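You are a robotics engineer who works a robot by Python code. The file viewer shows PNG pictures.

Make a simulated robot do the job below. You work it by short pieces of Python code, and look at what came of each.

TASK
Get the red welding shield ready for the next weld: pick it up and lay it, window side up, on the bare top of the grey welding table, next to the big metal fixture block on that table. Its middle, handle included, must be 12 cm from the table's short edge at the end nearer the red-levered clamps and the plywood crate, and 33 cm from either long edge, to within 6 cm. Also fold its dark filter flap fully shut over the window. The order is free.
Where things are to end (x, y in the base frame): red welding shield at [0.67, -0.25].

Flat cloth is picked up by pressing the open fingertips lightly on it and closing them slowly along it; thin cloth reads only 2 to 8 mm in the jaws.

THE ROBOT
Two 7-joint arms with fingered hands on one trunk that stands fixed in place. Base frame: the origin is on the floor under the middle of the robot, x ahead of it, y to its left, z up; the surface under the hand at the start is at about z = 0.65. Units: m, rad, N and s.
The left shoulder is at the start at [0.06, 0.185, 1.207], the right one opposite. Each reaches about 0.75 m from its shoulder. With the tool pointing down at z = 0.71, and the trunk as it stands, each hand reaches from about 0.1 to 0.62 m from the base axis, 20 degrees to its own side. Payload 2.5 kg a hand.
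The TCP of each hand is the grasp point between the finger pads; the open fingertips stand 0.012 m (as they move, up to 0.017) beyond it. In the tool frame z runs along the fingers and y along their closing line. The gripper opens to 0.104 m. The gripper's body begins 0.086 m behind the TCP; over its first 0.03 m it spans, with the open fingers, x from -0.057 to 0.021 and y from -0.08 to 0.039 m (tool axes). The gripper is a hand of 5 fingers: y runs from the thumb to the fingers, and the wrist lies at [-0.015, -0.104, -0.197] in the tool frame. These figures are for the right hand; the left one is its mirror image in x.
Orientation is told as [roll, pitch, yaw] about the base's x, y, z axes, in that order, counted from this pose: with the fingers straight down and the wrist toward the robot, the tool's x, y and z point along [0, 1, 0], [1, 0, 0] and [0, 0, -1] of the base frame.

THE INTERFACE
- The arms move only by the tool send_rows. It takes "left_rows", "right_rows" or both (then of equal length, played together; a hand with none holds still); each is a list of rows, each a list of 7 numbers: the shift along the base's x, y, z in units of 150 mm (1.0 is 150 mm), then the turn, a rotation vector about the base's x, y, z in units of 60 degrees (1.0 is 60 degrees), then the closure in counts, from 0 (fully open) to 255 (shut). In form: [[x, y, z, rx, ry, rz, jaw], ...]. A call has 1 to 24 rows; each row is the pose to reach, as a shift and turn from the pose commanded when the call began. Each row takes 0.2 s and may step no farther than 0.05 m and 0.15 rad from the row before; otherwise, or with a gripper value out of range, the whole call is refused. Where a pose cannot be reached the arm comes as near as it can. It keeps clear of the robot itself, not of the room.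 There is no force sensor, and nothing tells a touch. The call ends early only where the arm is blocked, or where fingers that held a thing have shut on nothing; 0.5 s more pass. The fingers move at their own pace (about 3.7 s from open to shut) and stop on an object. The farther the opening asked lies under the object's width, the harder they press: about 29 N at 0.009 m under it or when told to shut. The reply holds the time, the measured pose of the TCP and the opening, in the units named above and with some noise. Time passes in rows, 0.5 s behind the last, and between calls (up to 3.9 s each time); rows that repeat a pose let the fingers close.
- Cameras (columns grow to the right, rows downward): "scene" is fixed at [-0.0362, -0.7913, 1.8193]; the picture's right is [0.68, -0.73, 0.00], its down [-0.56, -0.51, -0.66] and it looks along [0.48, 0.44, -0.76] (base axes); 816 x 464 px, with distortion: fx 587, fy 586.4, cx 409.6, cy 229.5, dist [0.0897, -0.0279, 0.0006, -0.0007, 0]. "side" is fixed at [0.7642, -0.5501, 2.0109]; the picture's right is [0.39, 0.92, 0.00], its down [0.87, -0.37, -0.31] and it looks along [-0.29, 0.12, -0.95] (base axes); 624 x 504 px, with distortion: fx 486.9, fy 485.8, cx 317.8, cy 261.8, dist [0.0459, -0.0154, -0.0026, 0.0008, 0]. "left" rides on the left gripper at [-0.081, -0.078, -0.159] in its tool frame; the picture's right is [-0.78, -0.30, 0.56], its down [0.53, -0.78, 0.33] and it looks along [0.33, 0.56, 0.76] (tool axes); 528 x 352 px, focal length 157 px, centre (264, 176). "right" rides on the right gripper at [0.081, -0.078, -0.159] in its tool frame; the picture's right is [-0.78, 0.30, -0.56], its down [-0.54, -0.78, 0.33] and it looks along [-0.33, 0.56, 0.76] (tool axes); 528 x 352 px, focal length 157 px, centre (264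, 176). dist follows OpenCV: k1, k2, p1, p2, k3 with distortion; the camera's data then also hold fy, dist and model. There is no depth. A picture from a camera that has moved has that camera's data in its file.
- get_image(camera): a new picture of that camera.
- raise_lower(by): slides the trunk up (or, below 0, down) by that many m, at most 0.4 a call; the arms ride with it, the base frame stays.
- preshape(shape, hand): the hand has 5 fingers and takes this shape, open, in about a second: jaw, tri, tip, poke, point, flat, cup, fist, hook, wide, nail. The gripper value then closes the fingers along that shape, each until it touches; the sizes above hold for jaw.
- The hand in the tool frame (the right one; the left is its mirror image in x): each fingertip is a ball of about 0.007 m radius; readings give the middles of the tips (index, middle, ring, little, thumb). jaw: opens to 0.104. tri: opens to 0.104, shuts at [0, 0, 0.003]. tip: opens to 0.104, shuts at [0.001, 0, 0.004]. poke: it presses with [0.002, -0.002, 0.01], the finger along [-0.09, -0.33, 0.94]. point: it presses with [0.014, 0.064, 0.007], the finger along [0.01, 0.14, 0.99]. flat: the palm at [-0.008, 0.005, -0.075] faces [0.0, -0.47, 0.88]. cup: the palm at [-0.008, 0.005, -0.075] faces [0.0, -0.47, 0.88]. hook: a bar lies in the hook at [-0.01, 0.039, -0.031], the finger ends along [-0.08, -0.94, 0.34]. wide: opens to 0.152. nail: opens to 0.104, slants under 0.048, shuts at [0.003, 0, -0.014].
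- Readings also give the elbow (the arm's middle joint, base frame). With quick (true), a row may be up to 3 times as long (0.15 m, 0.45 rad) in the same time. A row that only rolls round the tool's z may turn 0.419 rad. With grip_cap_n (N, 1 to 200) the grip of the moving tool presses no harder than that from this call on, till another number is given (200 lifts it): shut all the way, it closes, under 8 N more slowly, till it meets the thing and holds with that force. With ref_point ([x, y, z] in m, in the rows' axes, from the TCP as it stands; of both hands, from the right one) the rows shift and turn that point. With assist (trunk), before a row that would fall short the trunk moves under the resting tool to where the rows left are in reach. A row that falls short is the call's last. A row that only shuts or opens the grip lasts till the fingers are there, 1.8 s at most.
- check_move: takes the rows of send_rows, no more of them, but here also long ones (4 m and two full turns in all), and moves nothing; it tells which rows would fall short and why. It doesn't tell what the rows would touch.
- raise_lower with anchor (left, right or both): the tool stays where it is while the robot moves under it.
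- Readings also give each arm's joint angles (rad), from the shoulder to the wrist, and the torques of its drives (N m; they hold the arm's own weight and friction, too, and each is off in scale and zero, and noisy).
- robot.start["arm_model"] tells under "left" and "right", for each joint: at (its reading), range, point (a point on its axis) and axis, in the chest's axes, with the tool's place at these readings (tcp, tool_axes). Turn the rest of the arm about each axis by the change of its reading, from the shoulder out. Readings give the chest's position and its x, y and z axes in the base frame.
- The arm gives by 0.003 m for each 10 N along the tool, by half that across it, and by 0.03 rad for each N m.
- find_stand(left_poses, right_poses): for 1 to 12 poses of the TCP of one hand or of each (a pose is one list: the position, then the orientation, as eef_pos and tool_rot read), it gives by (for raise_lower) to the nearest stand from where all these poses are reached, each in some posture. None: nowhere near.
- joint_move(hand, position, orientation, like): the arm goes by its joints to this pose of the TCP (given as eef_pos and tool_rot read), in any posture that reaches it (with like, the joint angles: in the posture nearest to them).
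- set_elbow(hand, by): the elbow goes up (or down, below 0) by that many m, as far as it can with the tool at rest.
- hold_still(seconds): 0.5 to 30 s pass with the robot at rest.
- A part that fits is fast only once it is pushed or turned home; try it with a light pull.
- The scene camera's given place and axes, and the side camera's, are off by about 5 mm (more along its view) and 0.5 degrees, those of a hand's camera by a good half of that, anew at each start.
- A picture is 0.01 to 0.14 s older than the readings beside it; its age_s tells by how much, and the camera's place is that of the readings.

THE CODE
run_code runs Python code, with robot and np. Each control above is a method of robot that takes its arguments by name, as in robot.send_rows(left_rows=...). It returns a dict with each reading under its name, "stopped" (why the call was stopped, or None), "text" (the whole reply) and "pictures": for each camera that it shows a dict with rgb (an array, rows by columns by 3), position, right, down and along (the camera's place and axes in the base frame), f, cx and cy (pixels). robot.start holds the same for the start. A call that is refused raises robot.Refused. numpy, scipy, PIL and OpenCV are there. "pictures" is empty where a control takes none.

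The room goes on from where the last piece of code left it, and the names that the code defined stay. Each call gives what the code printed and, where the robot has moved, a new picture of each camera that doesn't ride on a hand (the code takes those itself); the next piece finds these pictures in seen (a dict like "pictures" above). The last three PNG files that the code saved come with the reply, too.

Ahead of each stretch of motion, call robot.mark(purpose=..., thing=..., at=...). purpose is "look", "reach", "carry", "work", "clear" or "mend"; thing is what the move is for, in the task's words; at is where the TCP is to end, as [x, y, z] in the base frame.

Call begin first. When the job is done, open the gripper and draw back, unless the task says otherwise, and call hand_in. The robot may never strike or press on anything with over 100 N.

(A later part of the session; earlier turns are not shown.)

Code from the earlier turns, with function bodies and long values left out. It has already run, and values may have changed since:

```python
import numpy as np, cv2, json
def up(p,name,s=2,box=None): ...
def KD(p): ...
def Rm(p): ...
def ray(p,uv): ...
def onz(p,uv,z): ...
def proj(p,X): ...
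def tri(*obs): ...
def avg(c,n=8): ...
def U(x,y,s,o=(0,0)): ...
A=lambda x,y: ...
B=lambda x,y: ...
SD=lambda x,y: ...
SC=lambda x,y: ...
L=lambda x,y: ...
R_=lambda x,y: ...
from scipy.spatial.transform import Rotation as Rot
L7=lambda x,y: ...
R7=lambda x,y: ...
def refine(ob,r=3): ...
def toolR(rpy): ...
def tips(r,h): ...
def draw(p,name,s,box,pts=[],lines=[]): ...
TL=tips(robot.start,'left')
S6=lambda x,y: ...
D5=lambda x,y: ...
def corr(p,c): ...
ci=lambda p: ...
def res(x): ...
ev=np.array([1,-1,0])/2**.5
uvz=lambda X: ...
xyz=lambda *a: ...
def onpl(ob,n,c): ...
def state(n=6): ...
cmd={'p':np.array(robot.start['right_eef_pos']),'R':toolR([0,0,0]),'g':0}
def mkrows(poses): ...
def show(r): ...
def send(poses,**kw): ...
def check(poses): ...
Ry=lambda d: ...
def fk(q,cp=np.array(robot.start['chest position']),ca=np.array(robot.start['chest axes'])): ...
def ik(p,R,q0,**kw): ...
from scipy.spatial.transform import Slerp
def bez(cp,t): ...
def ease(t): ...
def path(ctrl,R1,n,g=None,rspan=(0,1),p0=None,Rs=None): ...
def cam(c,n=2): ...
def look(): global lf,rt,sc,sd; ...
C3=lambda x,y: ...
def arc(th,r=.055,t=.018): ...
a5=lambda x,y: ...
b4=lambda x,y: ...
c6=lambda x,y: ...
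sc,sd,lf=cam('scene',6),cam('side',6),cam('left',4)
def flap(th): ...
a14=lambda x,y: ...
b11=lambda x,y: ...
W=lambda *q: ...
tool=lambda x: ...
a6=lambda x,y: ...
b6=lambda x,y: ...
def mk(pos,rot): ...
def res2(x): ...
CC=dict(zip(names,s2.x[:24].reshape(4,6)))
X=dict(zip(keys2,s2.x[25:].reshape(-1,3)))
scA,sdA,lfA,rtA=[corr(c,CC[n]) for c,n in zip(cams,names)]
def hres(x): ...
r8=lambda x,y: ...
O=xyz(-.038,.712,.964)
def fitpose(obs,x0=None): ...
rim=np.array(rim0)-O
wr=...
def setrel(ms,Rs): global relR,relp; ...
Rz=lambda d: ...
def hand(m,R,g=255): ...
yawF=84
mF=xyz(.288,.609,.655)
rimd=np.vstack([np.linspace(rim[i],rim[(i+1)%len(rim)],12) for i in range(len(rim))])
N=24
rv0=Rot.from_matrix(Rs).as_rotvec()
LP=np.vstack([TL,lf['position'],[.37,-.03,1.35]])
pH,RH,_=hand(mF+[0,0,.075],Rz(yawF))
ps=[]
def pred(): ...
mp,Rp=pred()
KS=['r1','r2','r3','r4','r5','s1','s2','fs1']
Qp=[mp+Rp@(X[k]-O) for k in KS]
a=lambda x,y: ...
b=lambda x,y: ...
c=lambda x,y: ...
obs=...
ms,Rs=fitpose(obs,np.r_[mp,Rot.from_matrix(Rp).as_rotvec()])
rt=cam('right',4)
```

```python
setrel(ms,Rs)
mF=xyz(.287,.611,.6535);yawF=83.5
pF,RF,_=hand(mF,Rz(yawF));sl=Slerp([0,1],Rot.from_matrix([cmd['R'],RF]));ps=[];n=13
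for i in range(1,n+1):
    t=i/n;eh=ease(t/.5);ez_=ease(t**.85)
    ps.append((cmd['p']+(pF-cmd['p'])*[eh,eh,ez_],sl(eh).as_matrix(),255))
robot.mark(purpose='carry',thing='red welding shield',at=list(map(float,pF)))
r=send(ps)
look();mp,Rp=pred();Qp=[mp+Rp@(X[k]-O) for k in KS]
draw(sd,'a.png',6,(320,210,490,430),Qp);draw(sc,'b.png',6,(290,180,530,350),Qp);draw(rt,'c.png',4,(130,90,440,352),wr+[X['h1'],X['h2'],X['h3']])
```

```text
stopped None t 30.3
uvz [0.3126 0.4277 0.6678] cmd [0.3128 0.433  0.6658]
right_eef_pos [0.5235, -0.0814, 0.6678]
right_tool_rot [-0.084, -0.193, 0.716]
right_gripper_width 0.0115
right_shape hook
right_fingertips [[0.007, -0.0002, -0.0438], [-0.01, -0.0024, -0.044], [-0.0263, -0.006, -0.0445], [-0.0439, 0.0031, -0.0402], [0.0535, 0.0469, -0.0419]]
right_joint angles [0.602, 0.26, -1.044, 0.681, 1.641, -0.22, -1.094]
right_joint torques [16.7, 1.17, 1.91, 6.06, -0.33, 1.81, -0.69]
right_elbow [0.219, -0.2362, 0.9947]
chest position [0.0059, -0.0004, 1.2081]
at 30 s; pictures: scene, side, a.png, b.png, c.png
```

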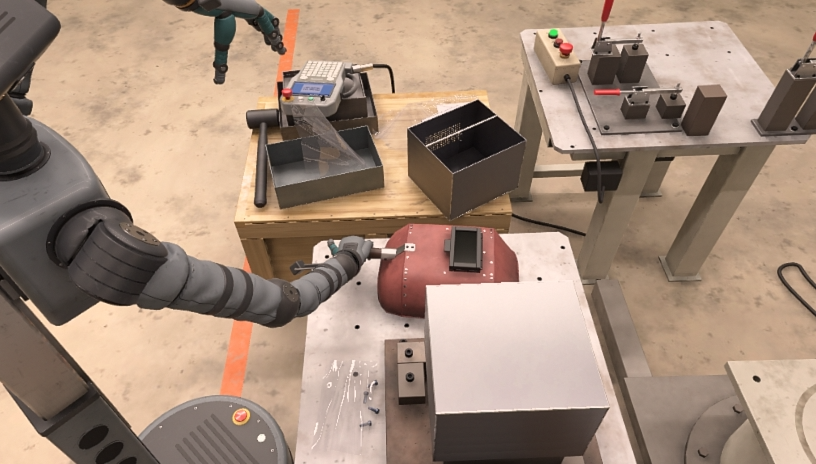

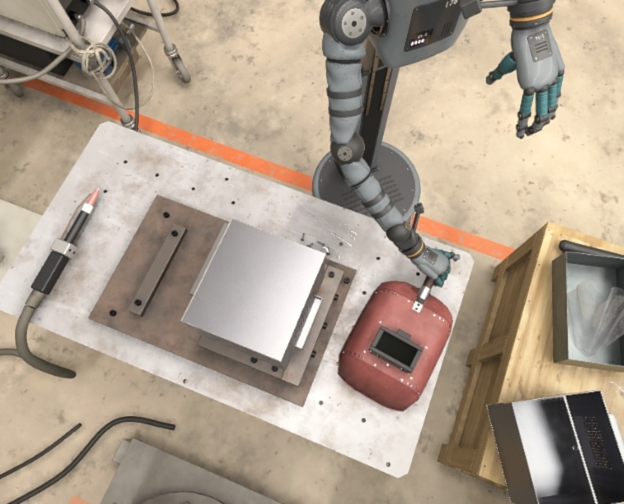

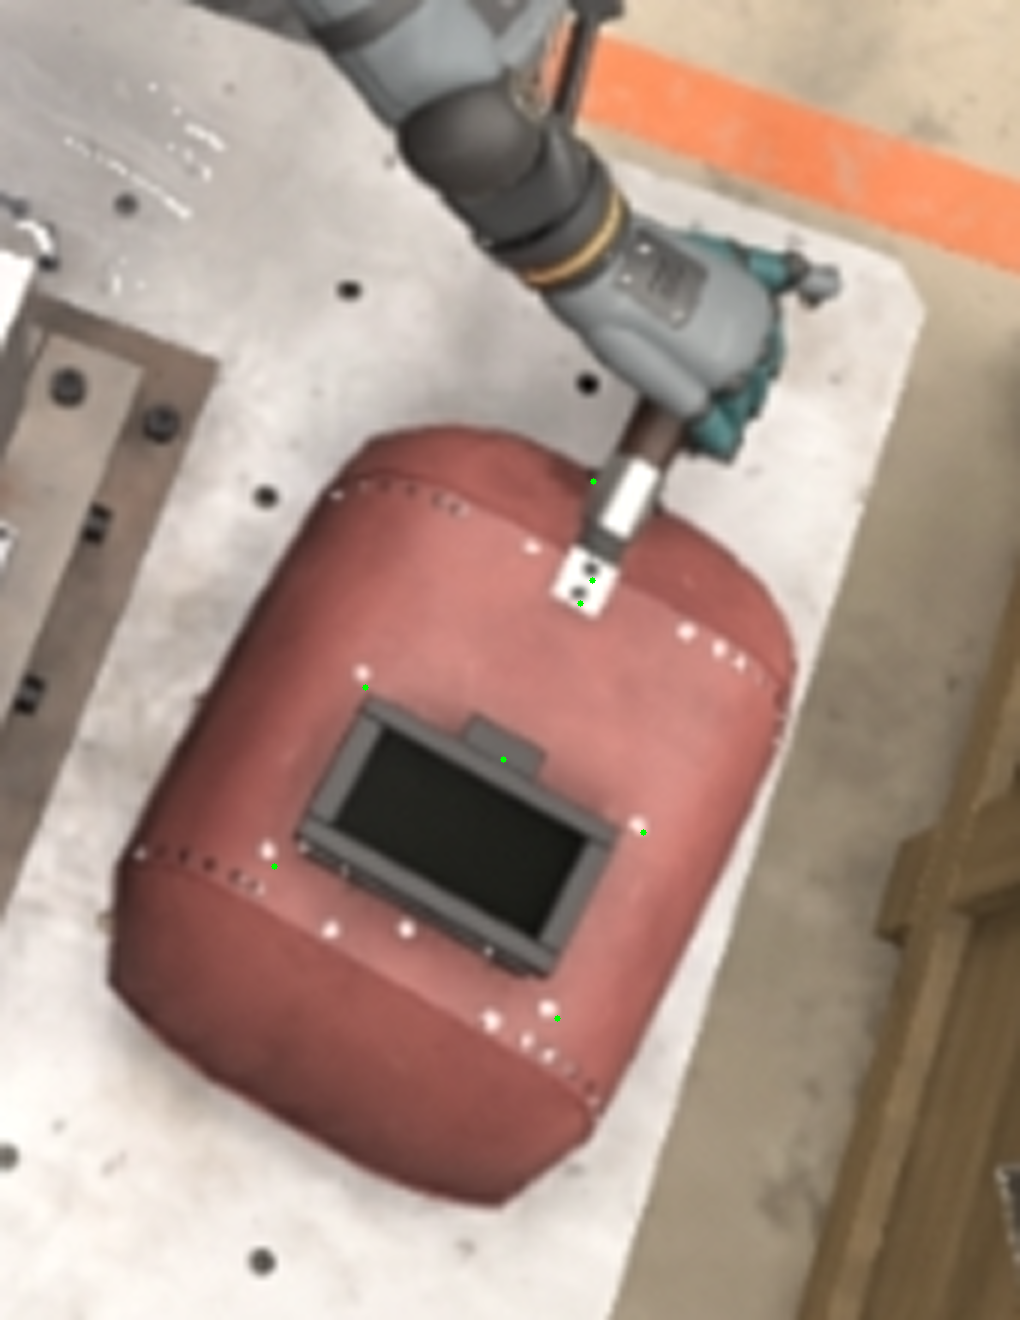

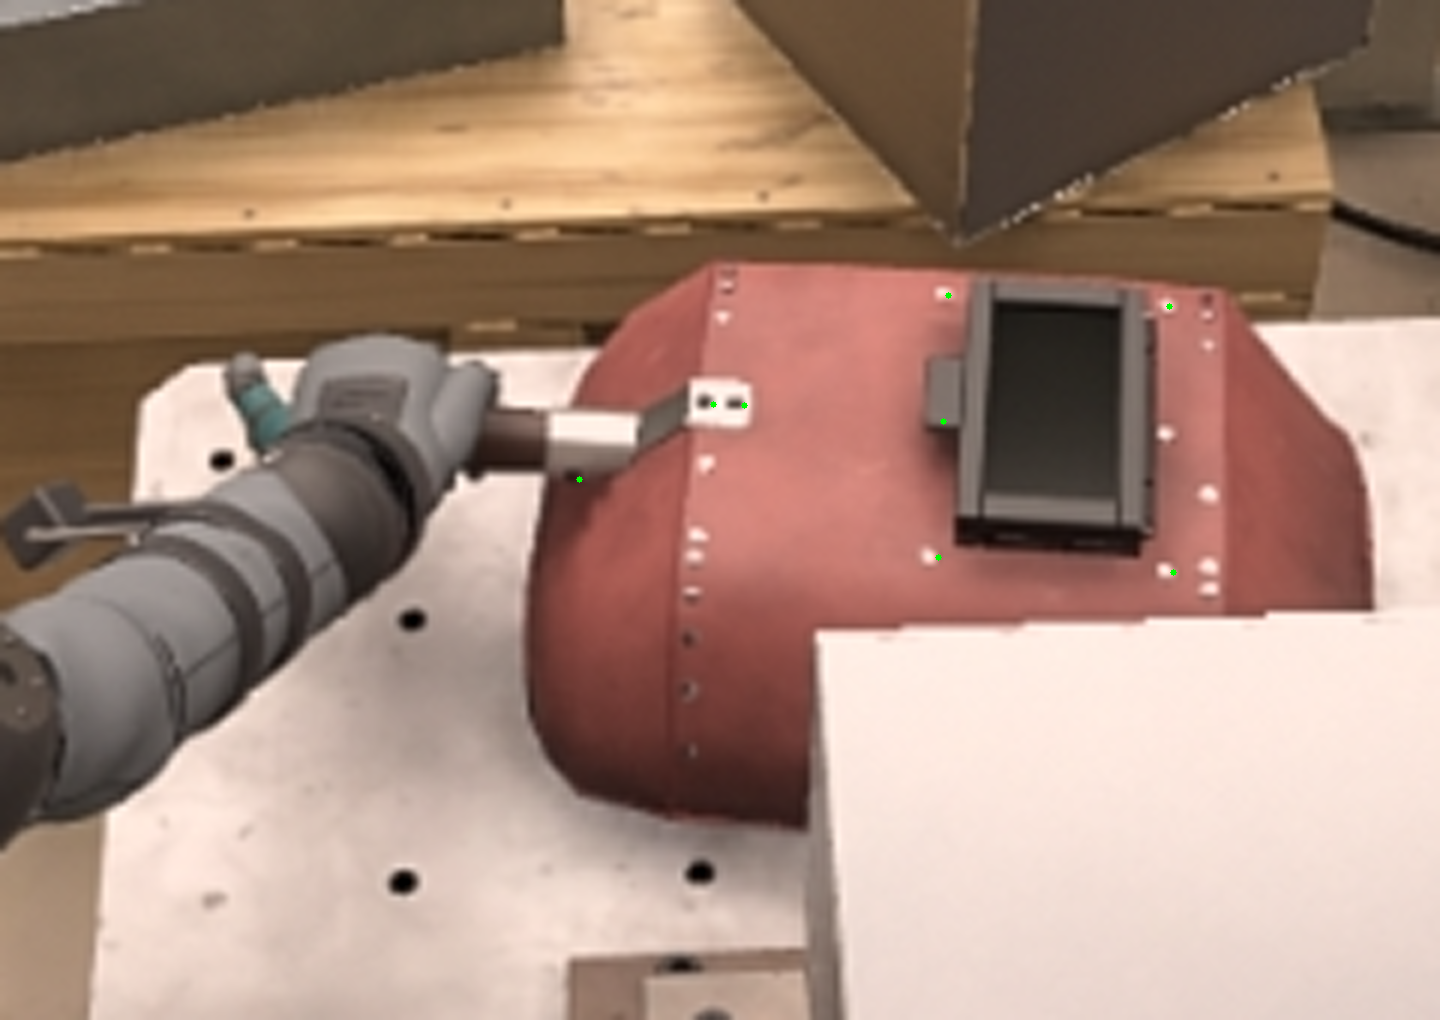

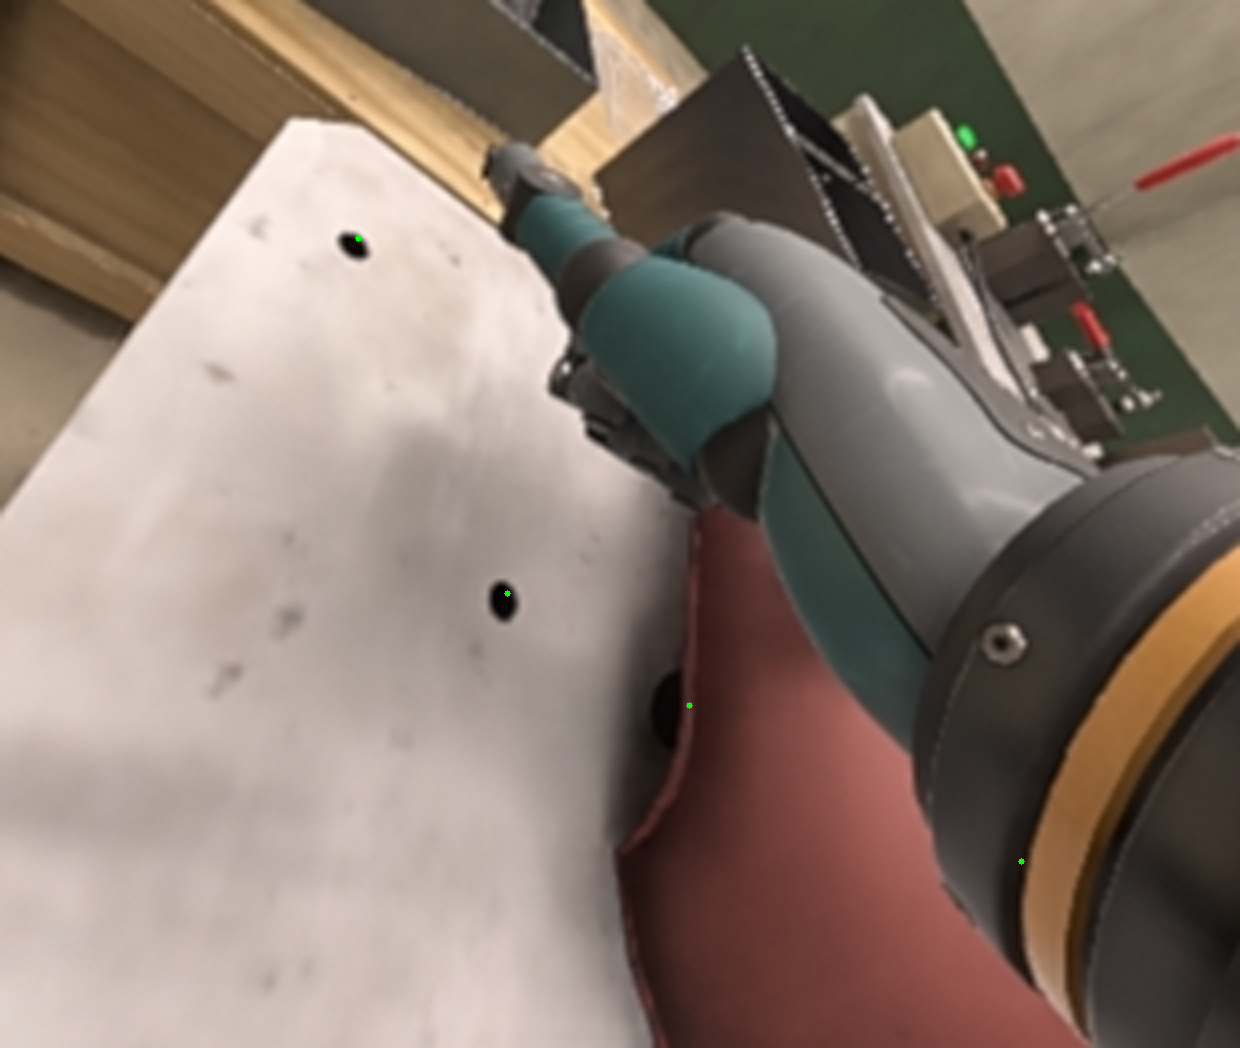

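```python
b=lambda x,y:(sc,U(x,y,6,(290,180)))
obs=[('s1',a(578,592)),('s2',a(591,569)),('r1',a(362,672)),('r3',a(637,825)),('r4',a(267,850)),('r5',a(548,1008)),('s1',b(735,403)),('s2',b(706,401)),('r1',b(930,555)),('r3',b(943,294)),('r4',b(1165,570)),('r5',b(1167,305))]
ms,Rs=fitpose(obs,np.r_[mp,Rot.from_matrix(Rp).as_rotvec()])
print('wrench in shield frame',uvz((np.array(wr)-ms)@Rs));print(uvz(ms+rim@Rs.T))
print('defl',uvz(Rot.from_matrix(toolR(r['right_tool_rot'])@cmd['R'].T).as_rotvec()), uvz(Rot.from_matrix(toolR([-0.079, -0.132, 0.695])@RH.T).as_rotvec()))
v5=corr(mk([0.5166, -0.0797, 0.7451],[-0.079, -0.132, 0.695]),CC['right'])
for q1,q2 in [((279,334),(353,245)),((387,615),(503,600))]:
    x,e=tri((v5,U(*q1,4,(130,90))),(rt,U(*q2,4,(130,90))));print(uvz(x),e)
print('rim corner',uvz(onz(rt,U(617,852,4,(130,90)),.654)), uvz(tri((rt,U(617,852,4,(130,90))),b(540,750))[0]))
```

```text
mid [0.2821 0.6096 0.6589] [ 0.6306 -0.2316  0.6589] axis [ 0.1308 -0.9913 -0.0165] side [ 0.9913  0.131  -0.013 ] rms 0.15142332721059126
wrench in shield frame [[ 0.1039 -0.0377  0.0113]
 [-0.1405 -0.0148  0.0086]]
[[0.3543 0.8179 0.6609]
 [0.3762 0.7836 0.6601]
 [0.4068 0.5704 0.6565]
 [0.4045 0.5344 0.656 ]
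 [0.3789 0.5082 0.656 ]
 [0.3213 0.4934 0.6567]
 [0.2455 0.4839 0.6577]
 [0.2145 0.4869 0.6582]
 [0.1894 0.4995 0.6587]
 [0.1712 0.5396 0.6596]
 [0.144  0.7419 0.663 ]
 [0.1592 0.7912 0.6634]
 [0.2207 0.8092 0.6628]
 [0.3011 0.8186 0.6617]
 [0.353  0.8165 0.6609]]
defl [ 0.0026 -0.0025 -0.0038] [ 0.0095 -0.0045 -0.0027]
[0.3613 0.3566 0.6496] [0.0006, 0.0006]
[0.2718 0.4359 0.6545] [0.0008, 0.0008]
rim corner [0.2209 0.4877 0.654 ] [0.2176 0.4899 0.6479]
at 30 s; pictures: none, as the robot has not moved
```

```python
setrel(ms,Rs)
mF=xyz(.284,.6105,.653);yawF=82.7
pF,RF,_=hand(mF,Rz(yawF)@Rot.from_rotvec(ev*np.radians(.4)).as_matrix());print(uvz(pF-cmd['p']))
robot.mark(purpose='carry',thing='red welding shield',at=list(map(float,pF)))
r=send(path([pF],RF,4))
look();mp,Rp=pred();Qp=[mp+Rp@(X[k]-O) for k in KS]
def bright(ob,dark=False,r=2):
    p_,uv=ob;g=p_['rgb'].astype(float)[:,:,1]*(-1 if dark else 1)
    u,v=int(round(uv[0])),int(round(uv[1]));w=g[v-r:v+r+1,u-r:u+r+1];j,i=np.unravel_index(w.argmax(),w.shape);u+=i-r;v+=j-r
    w=g[v-2:v+3,u-2:u+3];d=np.clip(w-(np.median(w)+.2*(w.max()-np.median(w))),0,None);yy,xx=np.mgrid[v-2:v+3,u-2:u+3]
    return (p_,((xx*d).sum()/d.sum(),(yy*d).sum()/d.sum()))
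def autofit(m,R):
    obs=[(k,bright((p_,proj(p_,m+R@(X[k]-O))[0]))) for k in ['r1','r3','r4','r5'] for p_ in (sd,sc)]
    return fitpose(obs,np.r_[m,Rot.from_matrix(R).as_rotvec()])
ms,Rs=autofit(mp,Rp)
print('defl',uvz(Rot.from_matrix(toolR(r['right_tool_rot'])@cmd['R'].T).as_rotvec()))
draw(sc,'b.png',6,(290,180,530,350),Qp);draw(rt,'c.png',4,(130,90,440,352),wr+[X['h1'],X['h2'],X['h3']])
```

```text
[ 0.0011  0.0009 -0.0017]
stopped None t 31.5
uvz [0.3158 0.4279 0.6663] cmd [0.3138 0.4339 0.6641]
right_eef_pos [0.5259, -0.0793, 0.6663]
right_tool_rot [-0.07, -0.212, 0.723]
right_gripper_width 0.0106
right_shape hook
right_fingertips [[0.007, -0.0002, -0.0438], [-0.0095, -0.0038, -0.0434], [-0.0261, -0.0066, -0.0453], [-0.0437, 0.0019, -0.0403], [0.0527, 0.046, -0.0419]]
right_joint angles [0.59, 0.204, -0.892, 0.585, 1.773, -0.293, -1.367]
right_joint torques [12.64, 1.24, 1.38, 3.32, -0.2, 1.2, -0.57]
right_elbow [0.2198, -0.2244, 0.9946]
chest position [0.0042, -0.0008, 1.2089]
mid [0.2852 0.6136 0.6576] [ 0.6356 -0.2322  0.6576] axis [ 0.1358 -0.9904 -0.0264] side [0.9907 0.1357 0.0028] rms 0.14222113583672605
defl [-0.0065  0.0015  0.0021]
at 32 s; pictures: scene, side, b.png, c.png
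```

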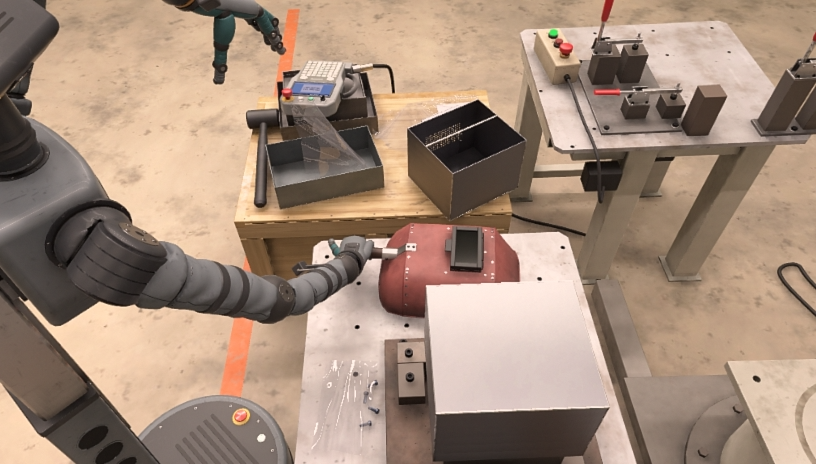

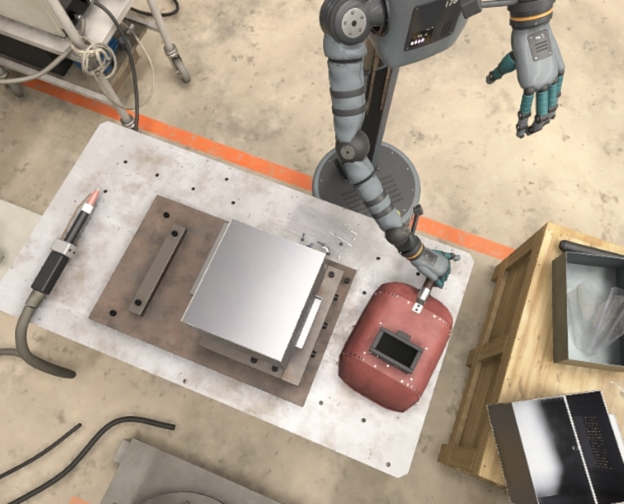

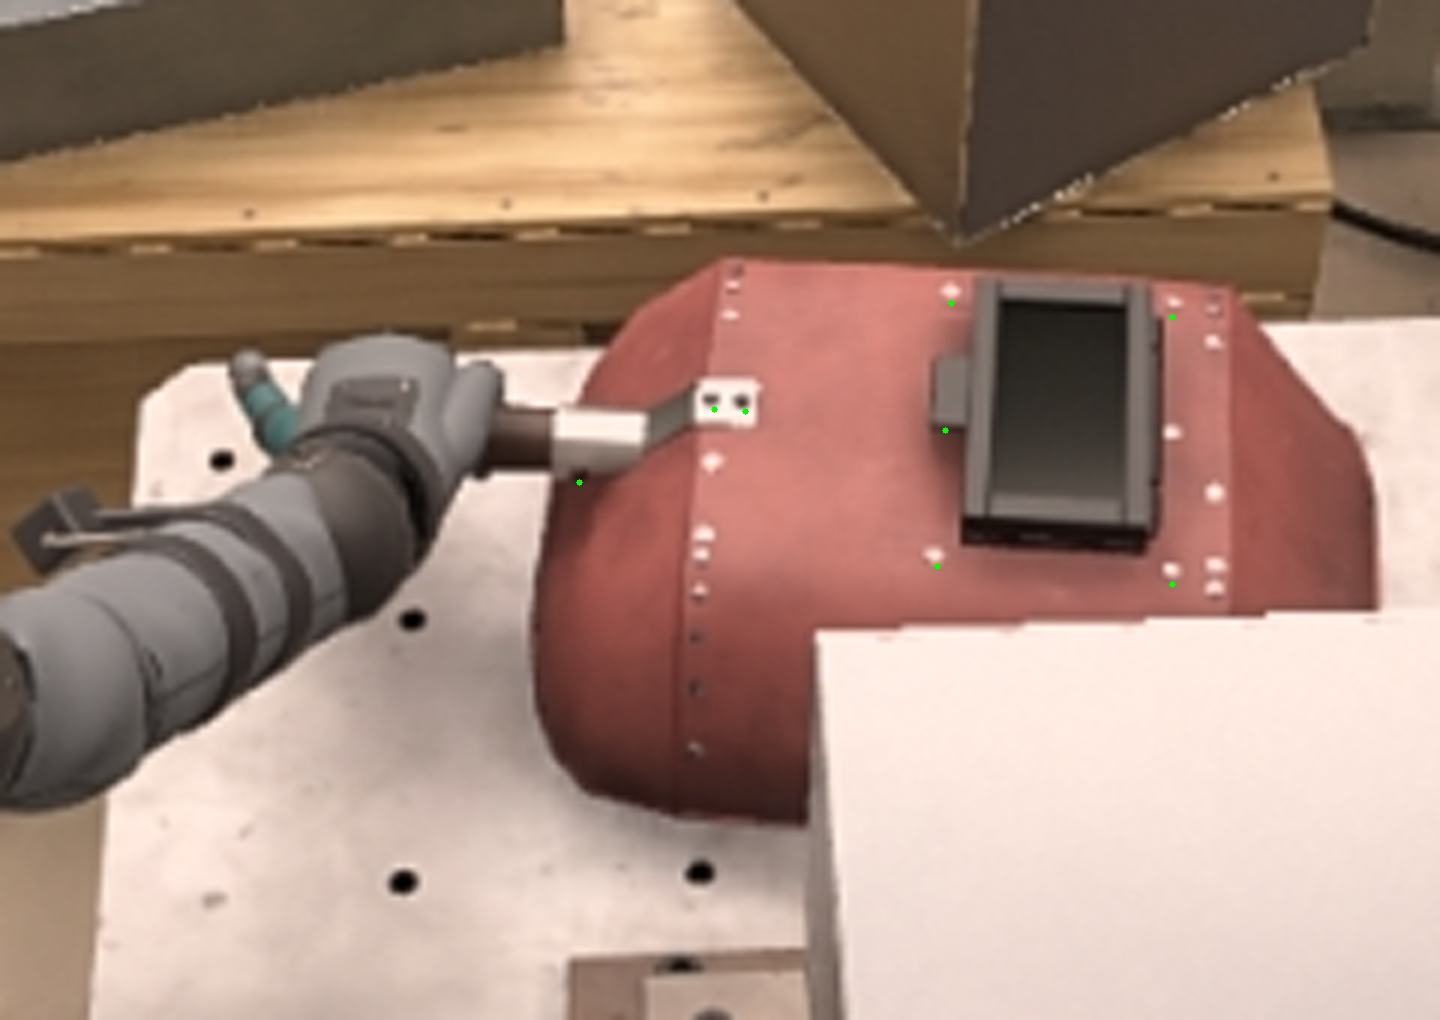

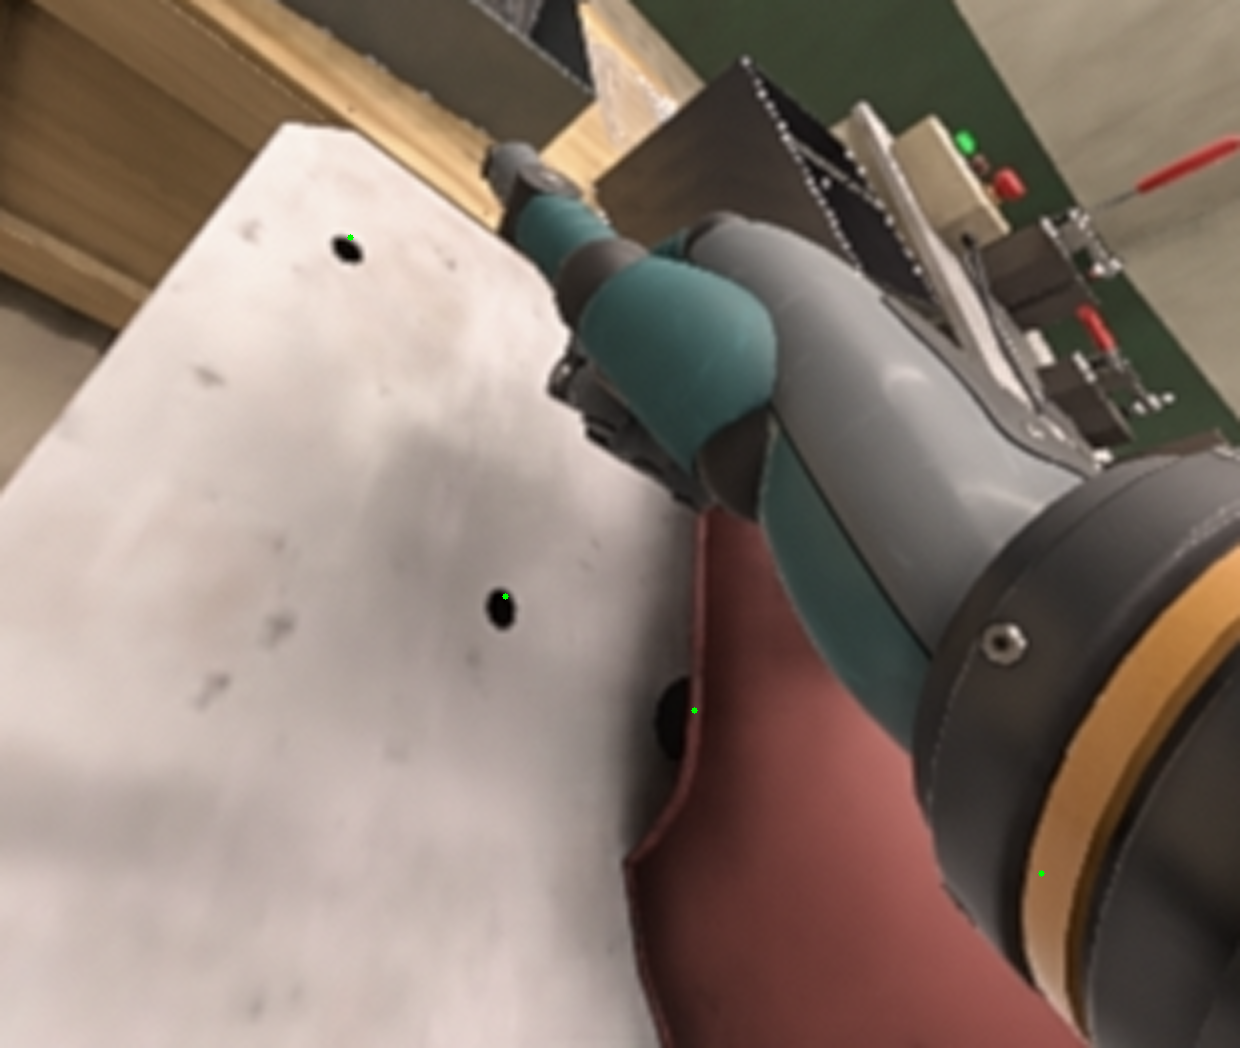

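```python
sd=cam('side',6);sc=cam('scene',6);lf=cam('left',6)
ms,Rs=autofit(ms,Rs)
def back(q,z): return ms+Rs@(onz(scA,U(*q,5,(370,180)),.964+z)-O)
qs=[(360,1128),(445,1280),(530,1286),(670,1304),(950,1290),(1050,1266),(1121,1254)]
draw(sd,'a.png',14,(330,340,440,420),[back(q,0) for q in qs],[[back(q,z) for z in (0,-.02)] for q in qs])
draw(sc,'b.png',14,(370,250,440,325),[ms+Rs@q for q in rim])
draw(lf,'c.png',10,(310,100,420,220),[ms+Rs@q for q in rim])
```

```text
mid [0.2852 0.6136 0.6576] [ 0.6356 -0.2322  0.6576] axis [ 0.1357 -0.9904 -0.0263] side [0.9907 0.1357 0.0026] rms 0.13998093709462786
at 32 s; pictures: a.png, b.png, c.png
```

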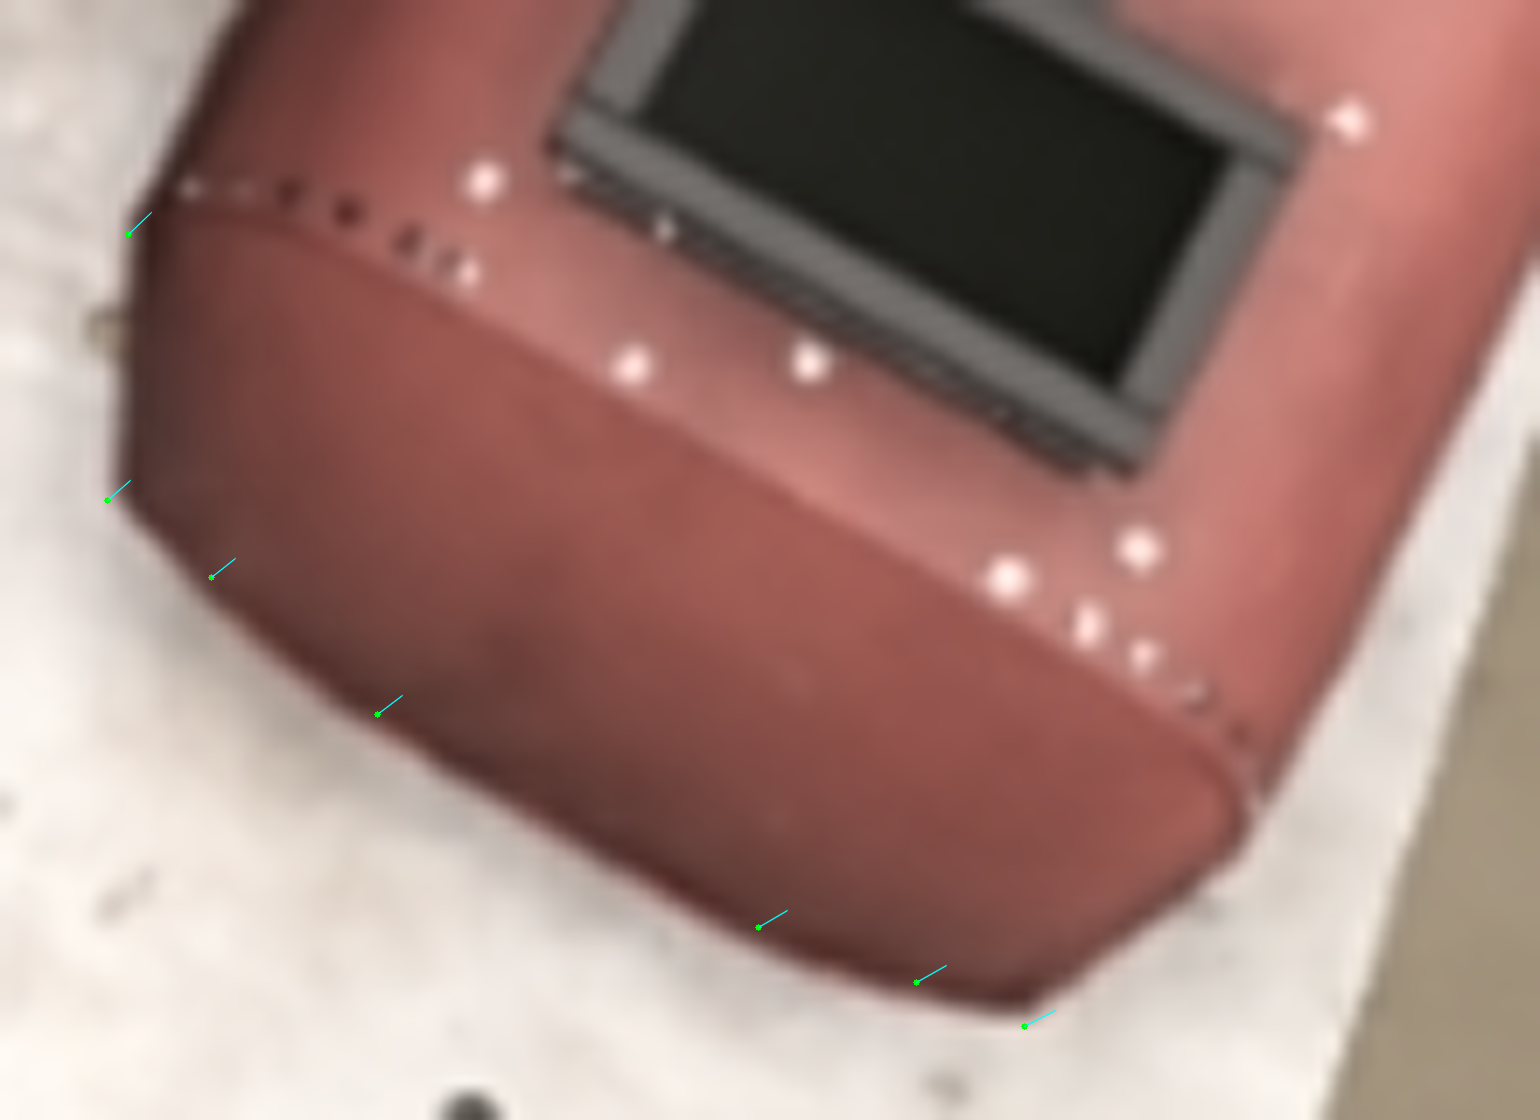

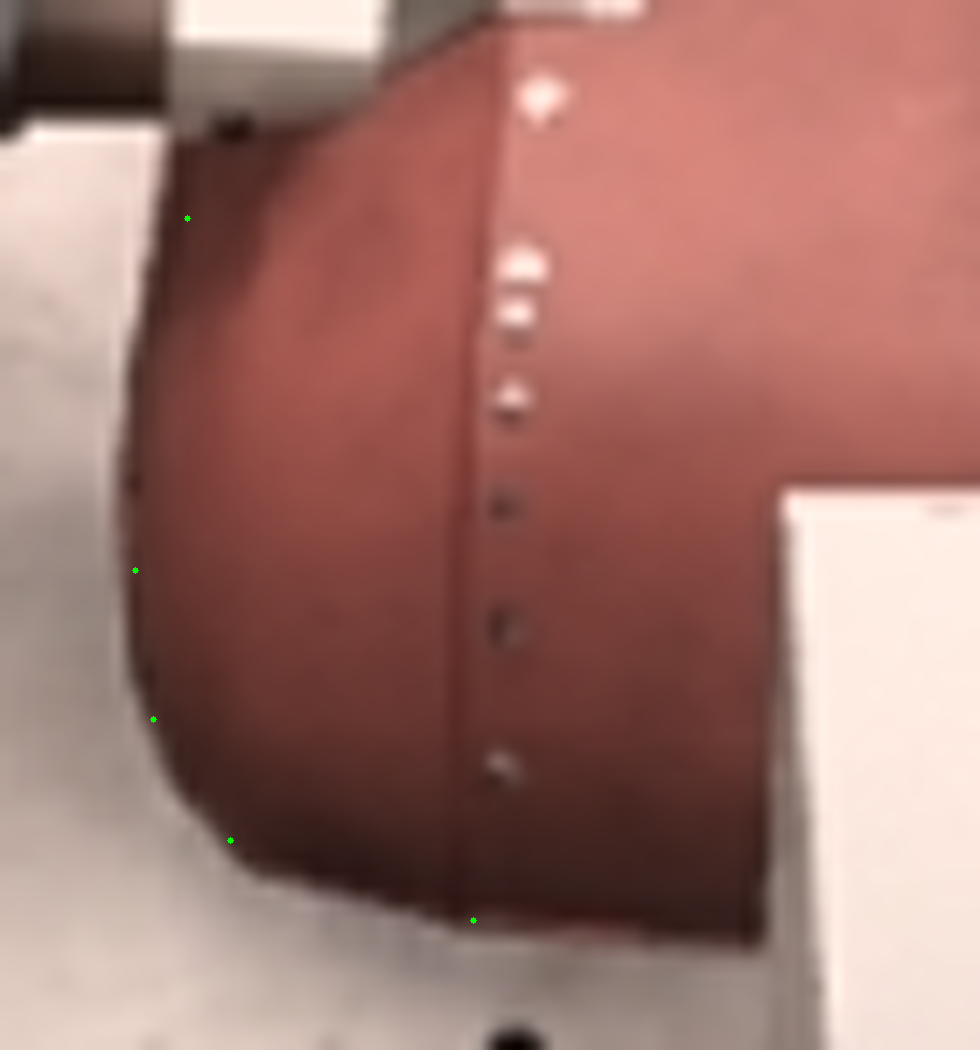

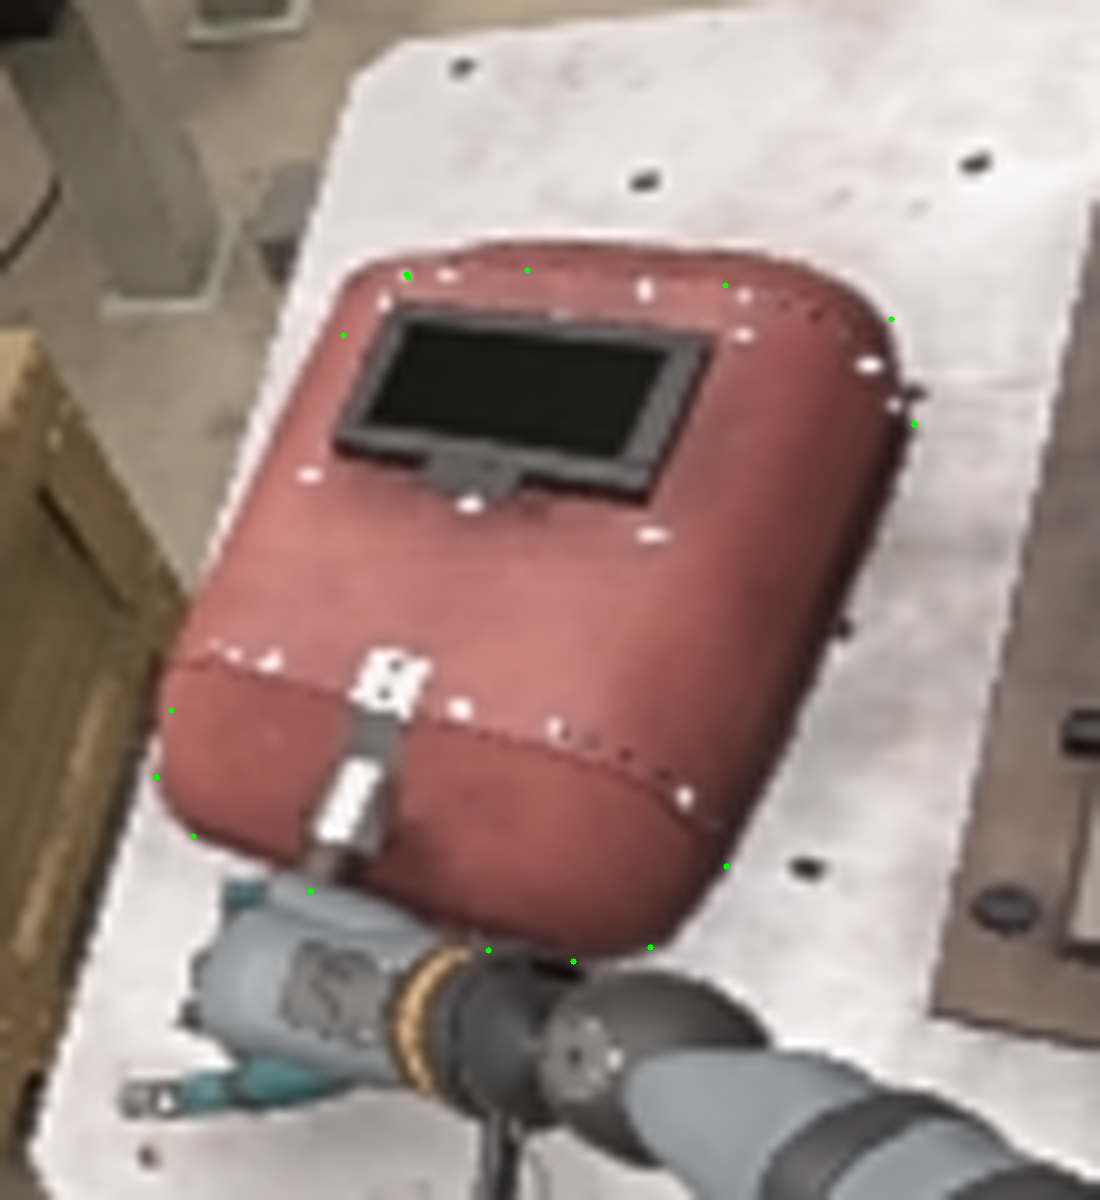

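```python
robot.mark(purpose='clear',thing='red welding shield',at=list(map(float,xyz(.27,.37,.86))))
r=send([(cmd['p'],cmd['R'],0)])
look();ms,Rs=autofit(ms,Rs)
p=np.array(r['right_eef_pos']);Rr=toolR(r['right_tool_rot'])
H=[ms+Rs@(xyz(u,.7117,1.0413)-O) for u in (.10,.174)];print([tool(x) for x in H])
draw(sd,'a.png',6,(320,210,490,430));draw(rt,'c.png',4,(130,90,440,352),wr+[X['h1'],X['h2'],X['h3']],[H])
```

```text
stopped None t 32.5
uvz [0.318  0.4306 0.6676] cmd [0.3138 0.4339 0.6641]
right_eef_pos [0.5293, -0.0796, 0.6676]
right_tool_rot [-0.063, -0.217, 0.723]
right_gripper_width 0.0397
right_shape hook
right_fingertips [[0.0084, 0.0332, -0.016], [-0.0101, 0.0361, -0.0103], [-0.0284, 0.0313, -0.015], [-0.0471, 0.0212, -0.0297], [0.0498, 0.0474, -0.0415]]
right_joint angles [0.6, 0.178, -0.841, 0.531, 1.81, -0.326, -1.452]
right_joint torques [8.96, 2.37, 0.76, 1.93, -0.16, 1.01, -0.2]
right_elbow [0.2232, -0.2223, 0.9953]
chest position [0.0018, -0.0002, 1.2097]
mid [0.2838 0.6152 0.6569] [ 0.6357 -0.2343  0.6569] axis [ 0.1494 -0.9886 -0.0169] side [0.9888 0.1493 0.0028] rms 0.12091635317980126
[array([-0.0516,  0.0031, -0.062 ]), array([ 0.0221,  0.0092, -0.064 ])]
at 33 s; pictures: scene, side, a.png, c.png
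```

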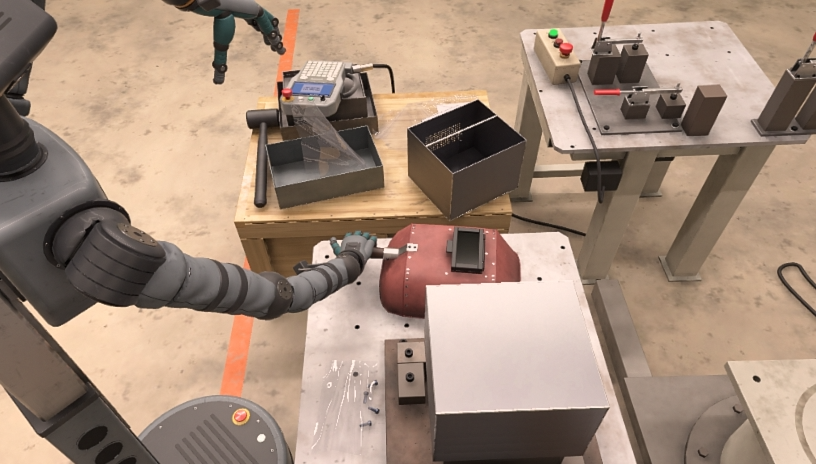

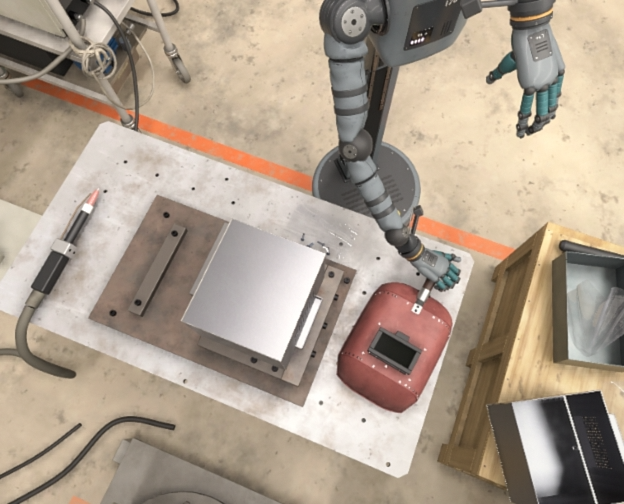

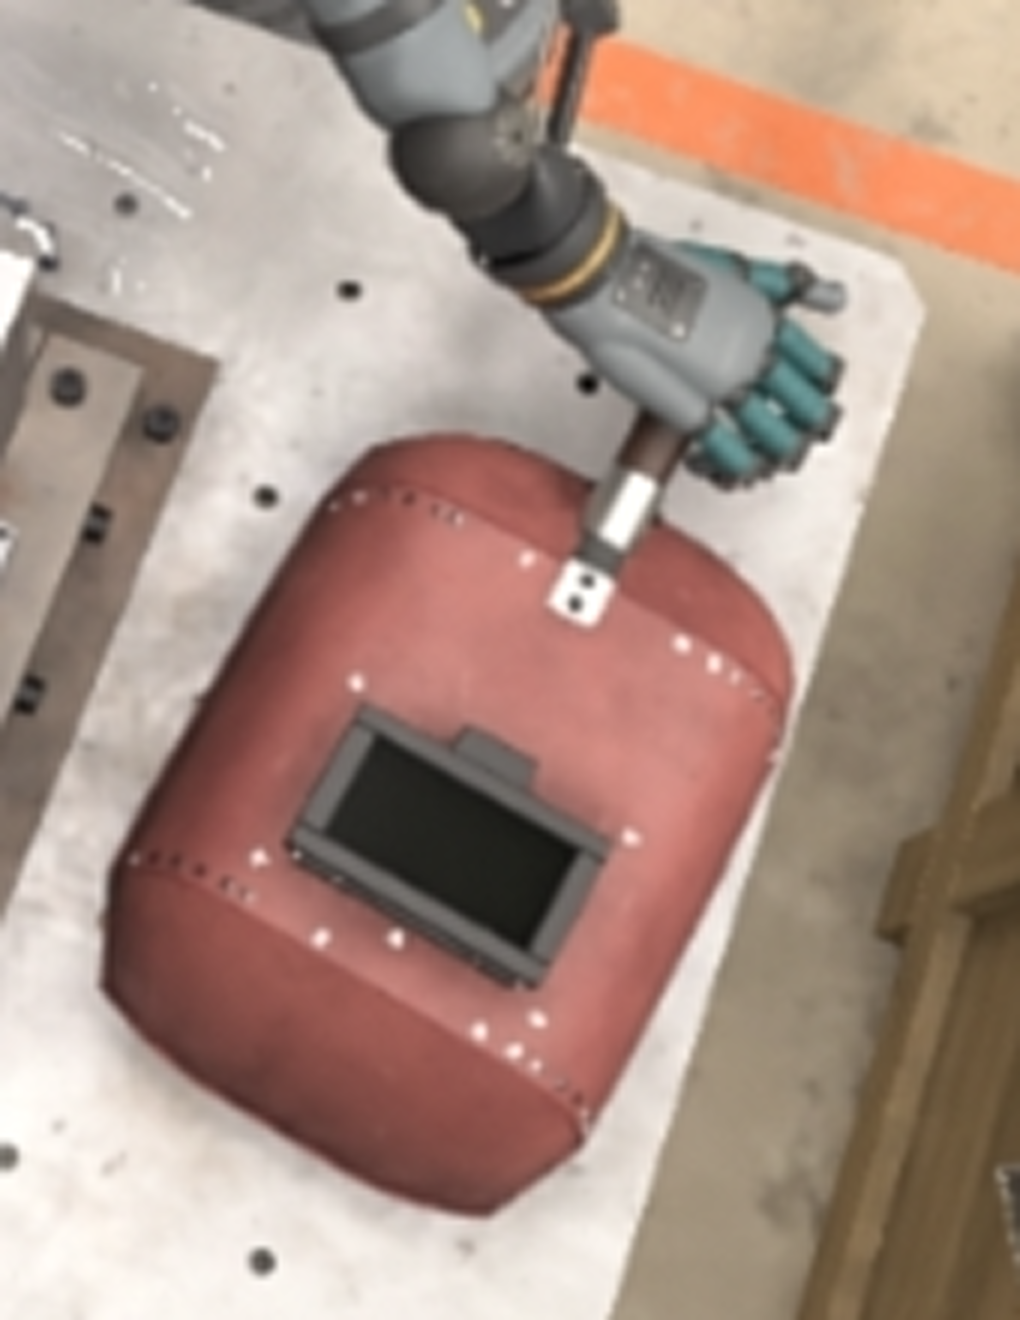

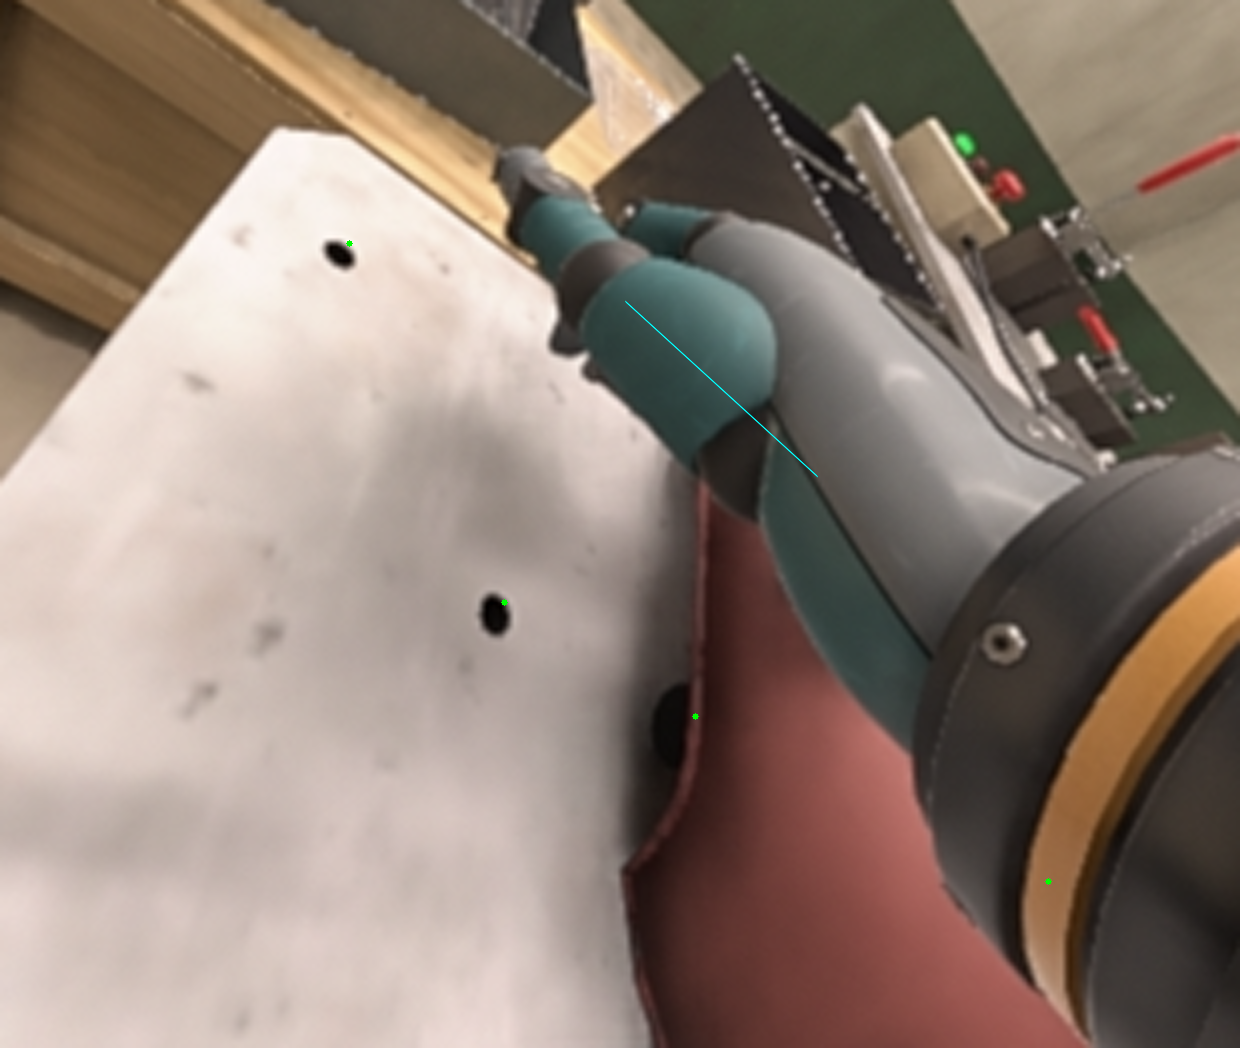

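```python
rel=[(.0005,.002,-.003),(.001,.006,-.010),(.002,.012,-.020),(.004,.017,-.034),(.007,.020,-.052),(.012,.022,-.074),(.020,.022,-.099),(.030,.021,-.125),(.041,.020,-.150),(.052,.018,-.172),(.061,.017,-.189),(.067,.016,-.200),(.069,.016,-.204)]
ps=[(cmd['p']+cmd['R']@np.array(q),cmd['R'],0) for q in rel]
robot.mark(purpose='clear',thing='red welding shield',at=list(map(float,ps[-1][0])))
r=send(ps)
sd=cam('side',6);sc=cam('scene',6);lf=cam('left',4);rt=cam('right',4)
ms,Rs=autofit(ms,Rs)
print('to goal',np.linalg.norm(ms[:2]-[.67,-.25]),'short edge',.415-uvz(ms)[0],'long edges',uvz(ms)[1]-.319,.9745-uvz(ms)[1])
print('wrench in shield frame',uvz((np.array(wr)-ms)@Rs));print(uvz(ms+rim@Rs.T).max(0),uvz(ms+rim@Rs.T).min(0))
F=[ms+Rs@(xyz(u,v,1.0853)-O) for u in (-.1543,-.086) for v in (.653,.7715)]
draw(sd,'a.png',8,(330,240,480,425),F);draw(sc,'b.png',7,(340,200,540,330),F);draw(rt,'c.png',4,(130,90,440,352),wr+[X['h1'],X['h2'],X['h3']])
```

```text
stopped None t 36.3
uvz [0.2945 0.3487 0.8619] cmd [0.2934 0.3506 0.8623]
right_eef_pos [0.4548, -0.0383, 0.8619]
right_tool_rot [-0.064, -0.212, 0.721]
right_gripper_width 0.0397
right_shape hook
right_fingertips [[0.0084, 0.0332, -0.016], [-0.0095, 0.0369, -0.0115], [-0.029, 0.031, -0.0145], [-0.0471, 0.0212, -0.0297], [0.0489, 0.0487, -0.0422]]
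right_joint angles [0.511, 0.623, -0.913, 1.902, 0.504, -0.881, 0.283]
right_joint torques [10.9, 0.72, 2.88, 5.35, -0.13, 1.11, 0.01]
right_elbow [0.1823, -0.3309, 1.0134]
chest position [0.0041, 0.0003, 1.209]
mid [0.2839 0.6162 0.6564] [ 0.6365 -0.235   0.6564] axis [ 0.1533 -0.9882 -0.0057] side [0.9882 0.1533 0.0015] rms 0.1667713923384464
to goal 0.03672561970428787 short edge 0.1311439632775201 long edges 0.29723947115515376 0.35826052884484627
wrench in shield frame [[ 0.1094 -0.0427  0.0132]
 [-0.1345 -0.0142  0.0129]]
[0.4094 0.8261 0.6577] [0.1428 0.4897 0.6557]
at 36 s; pictures: scene, side, a.png, b.png, c.png
```

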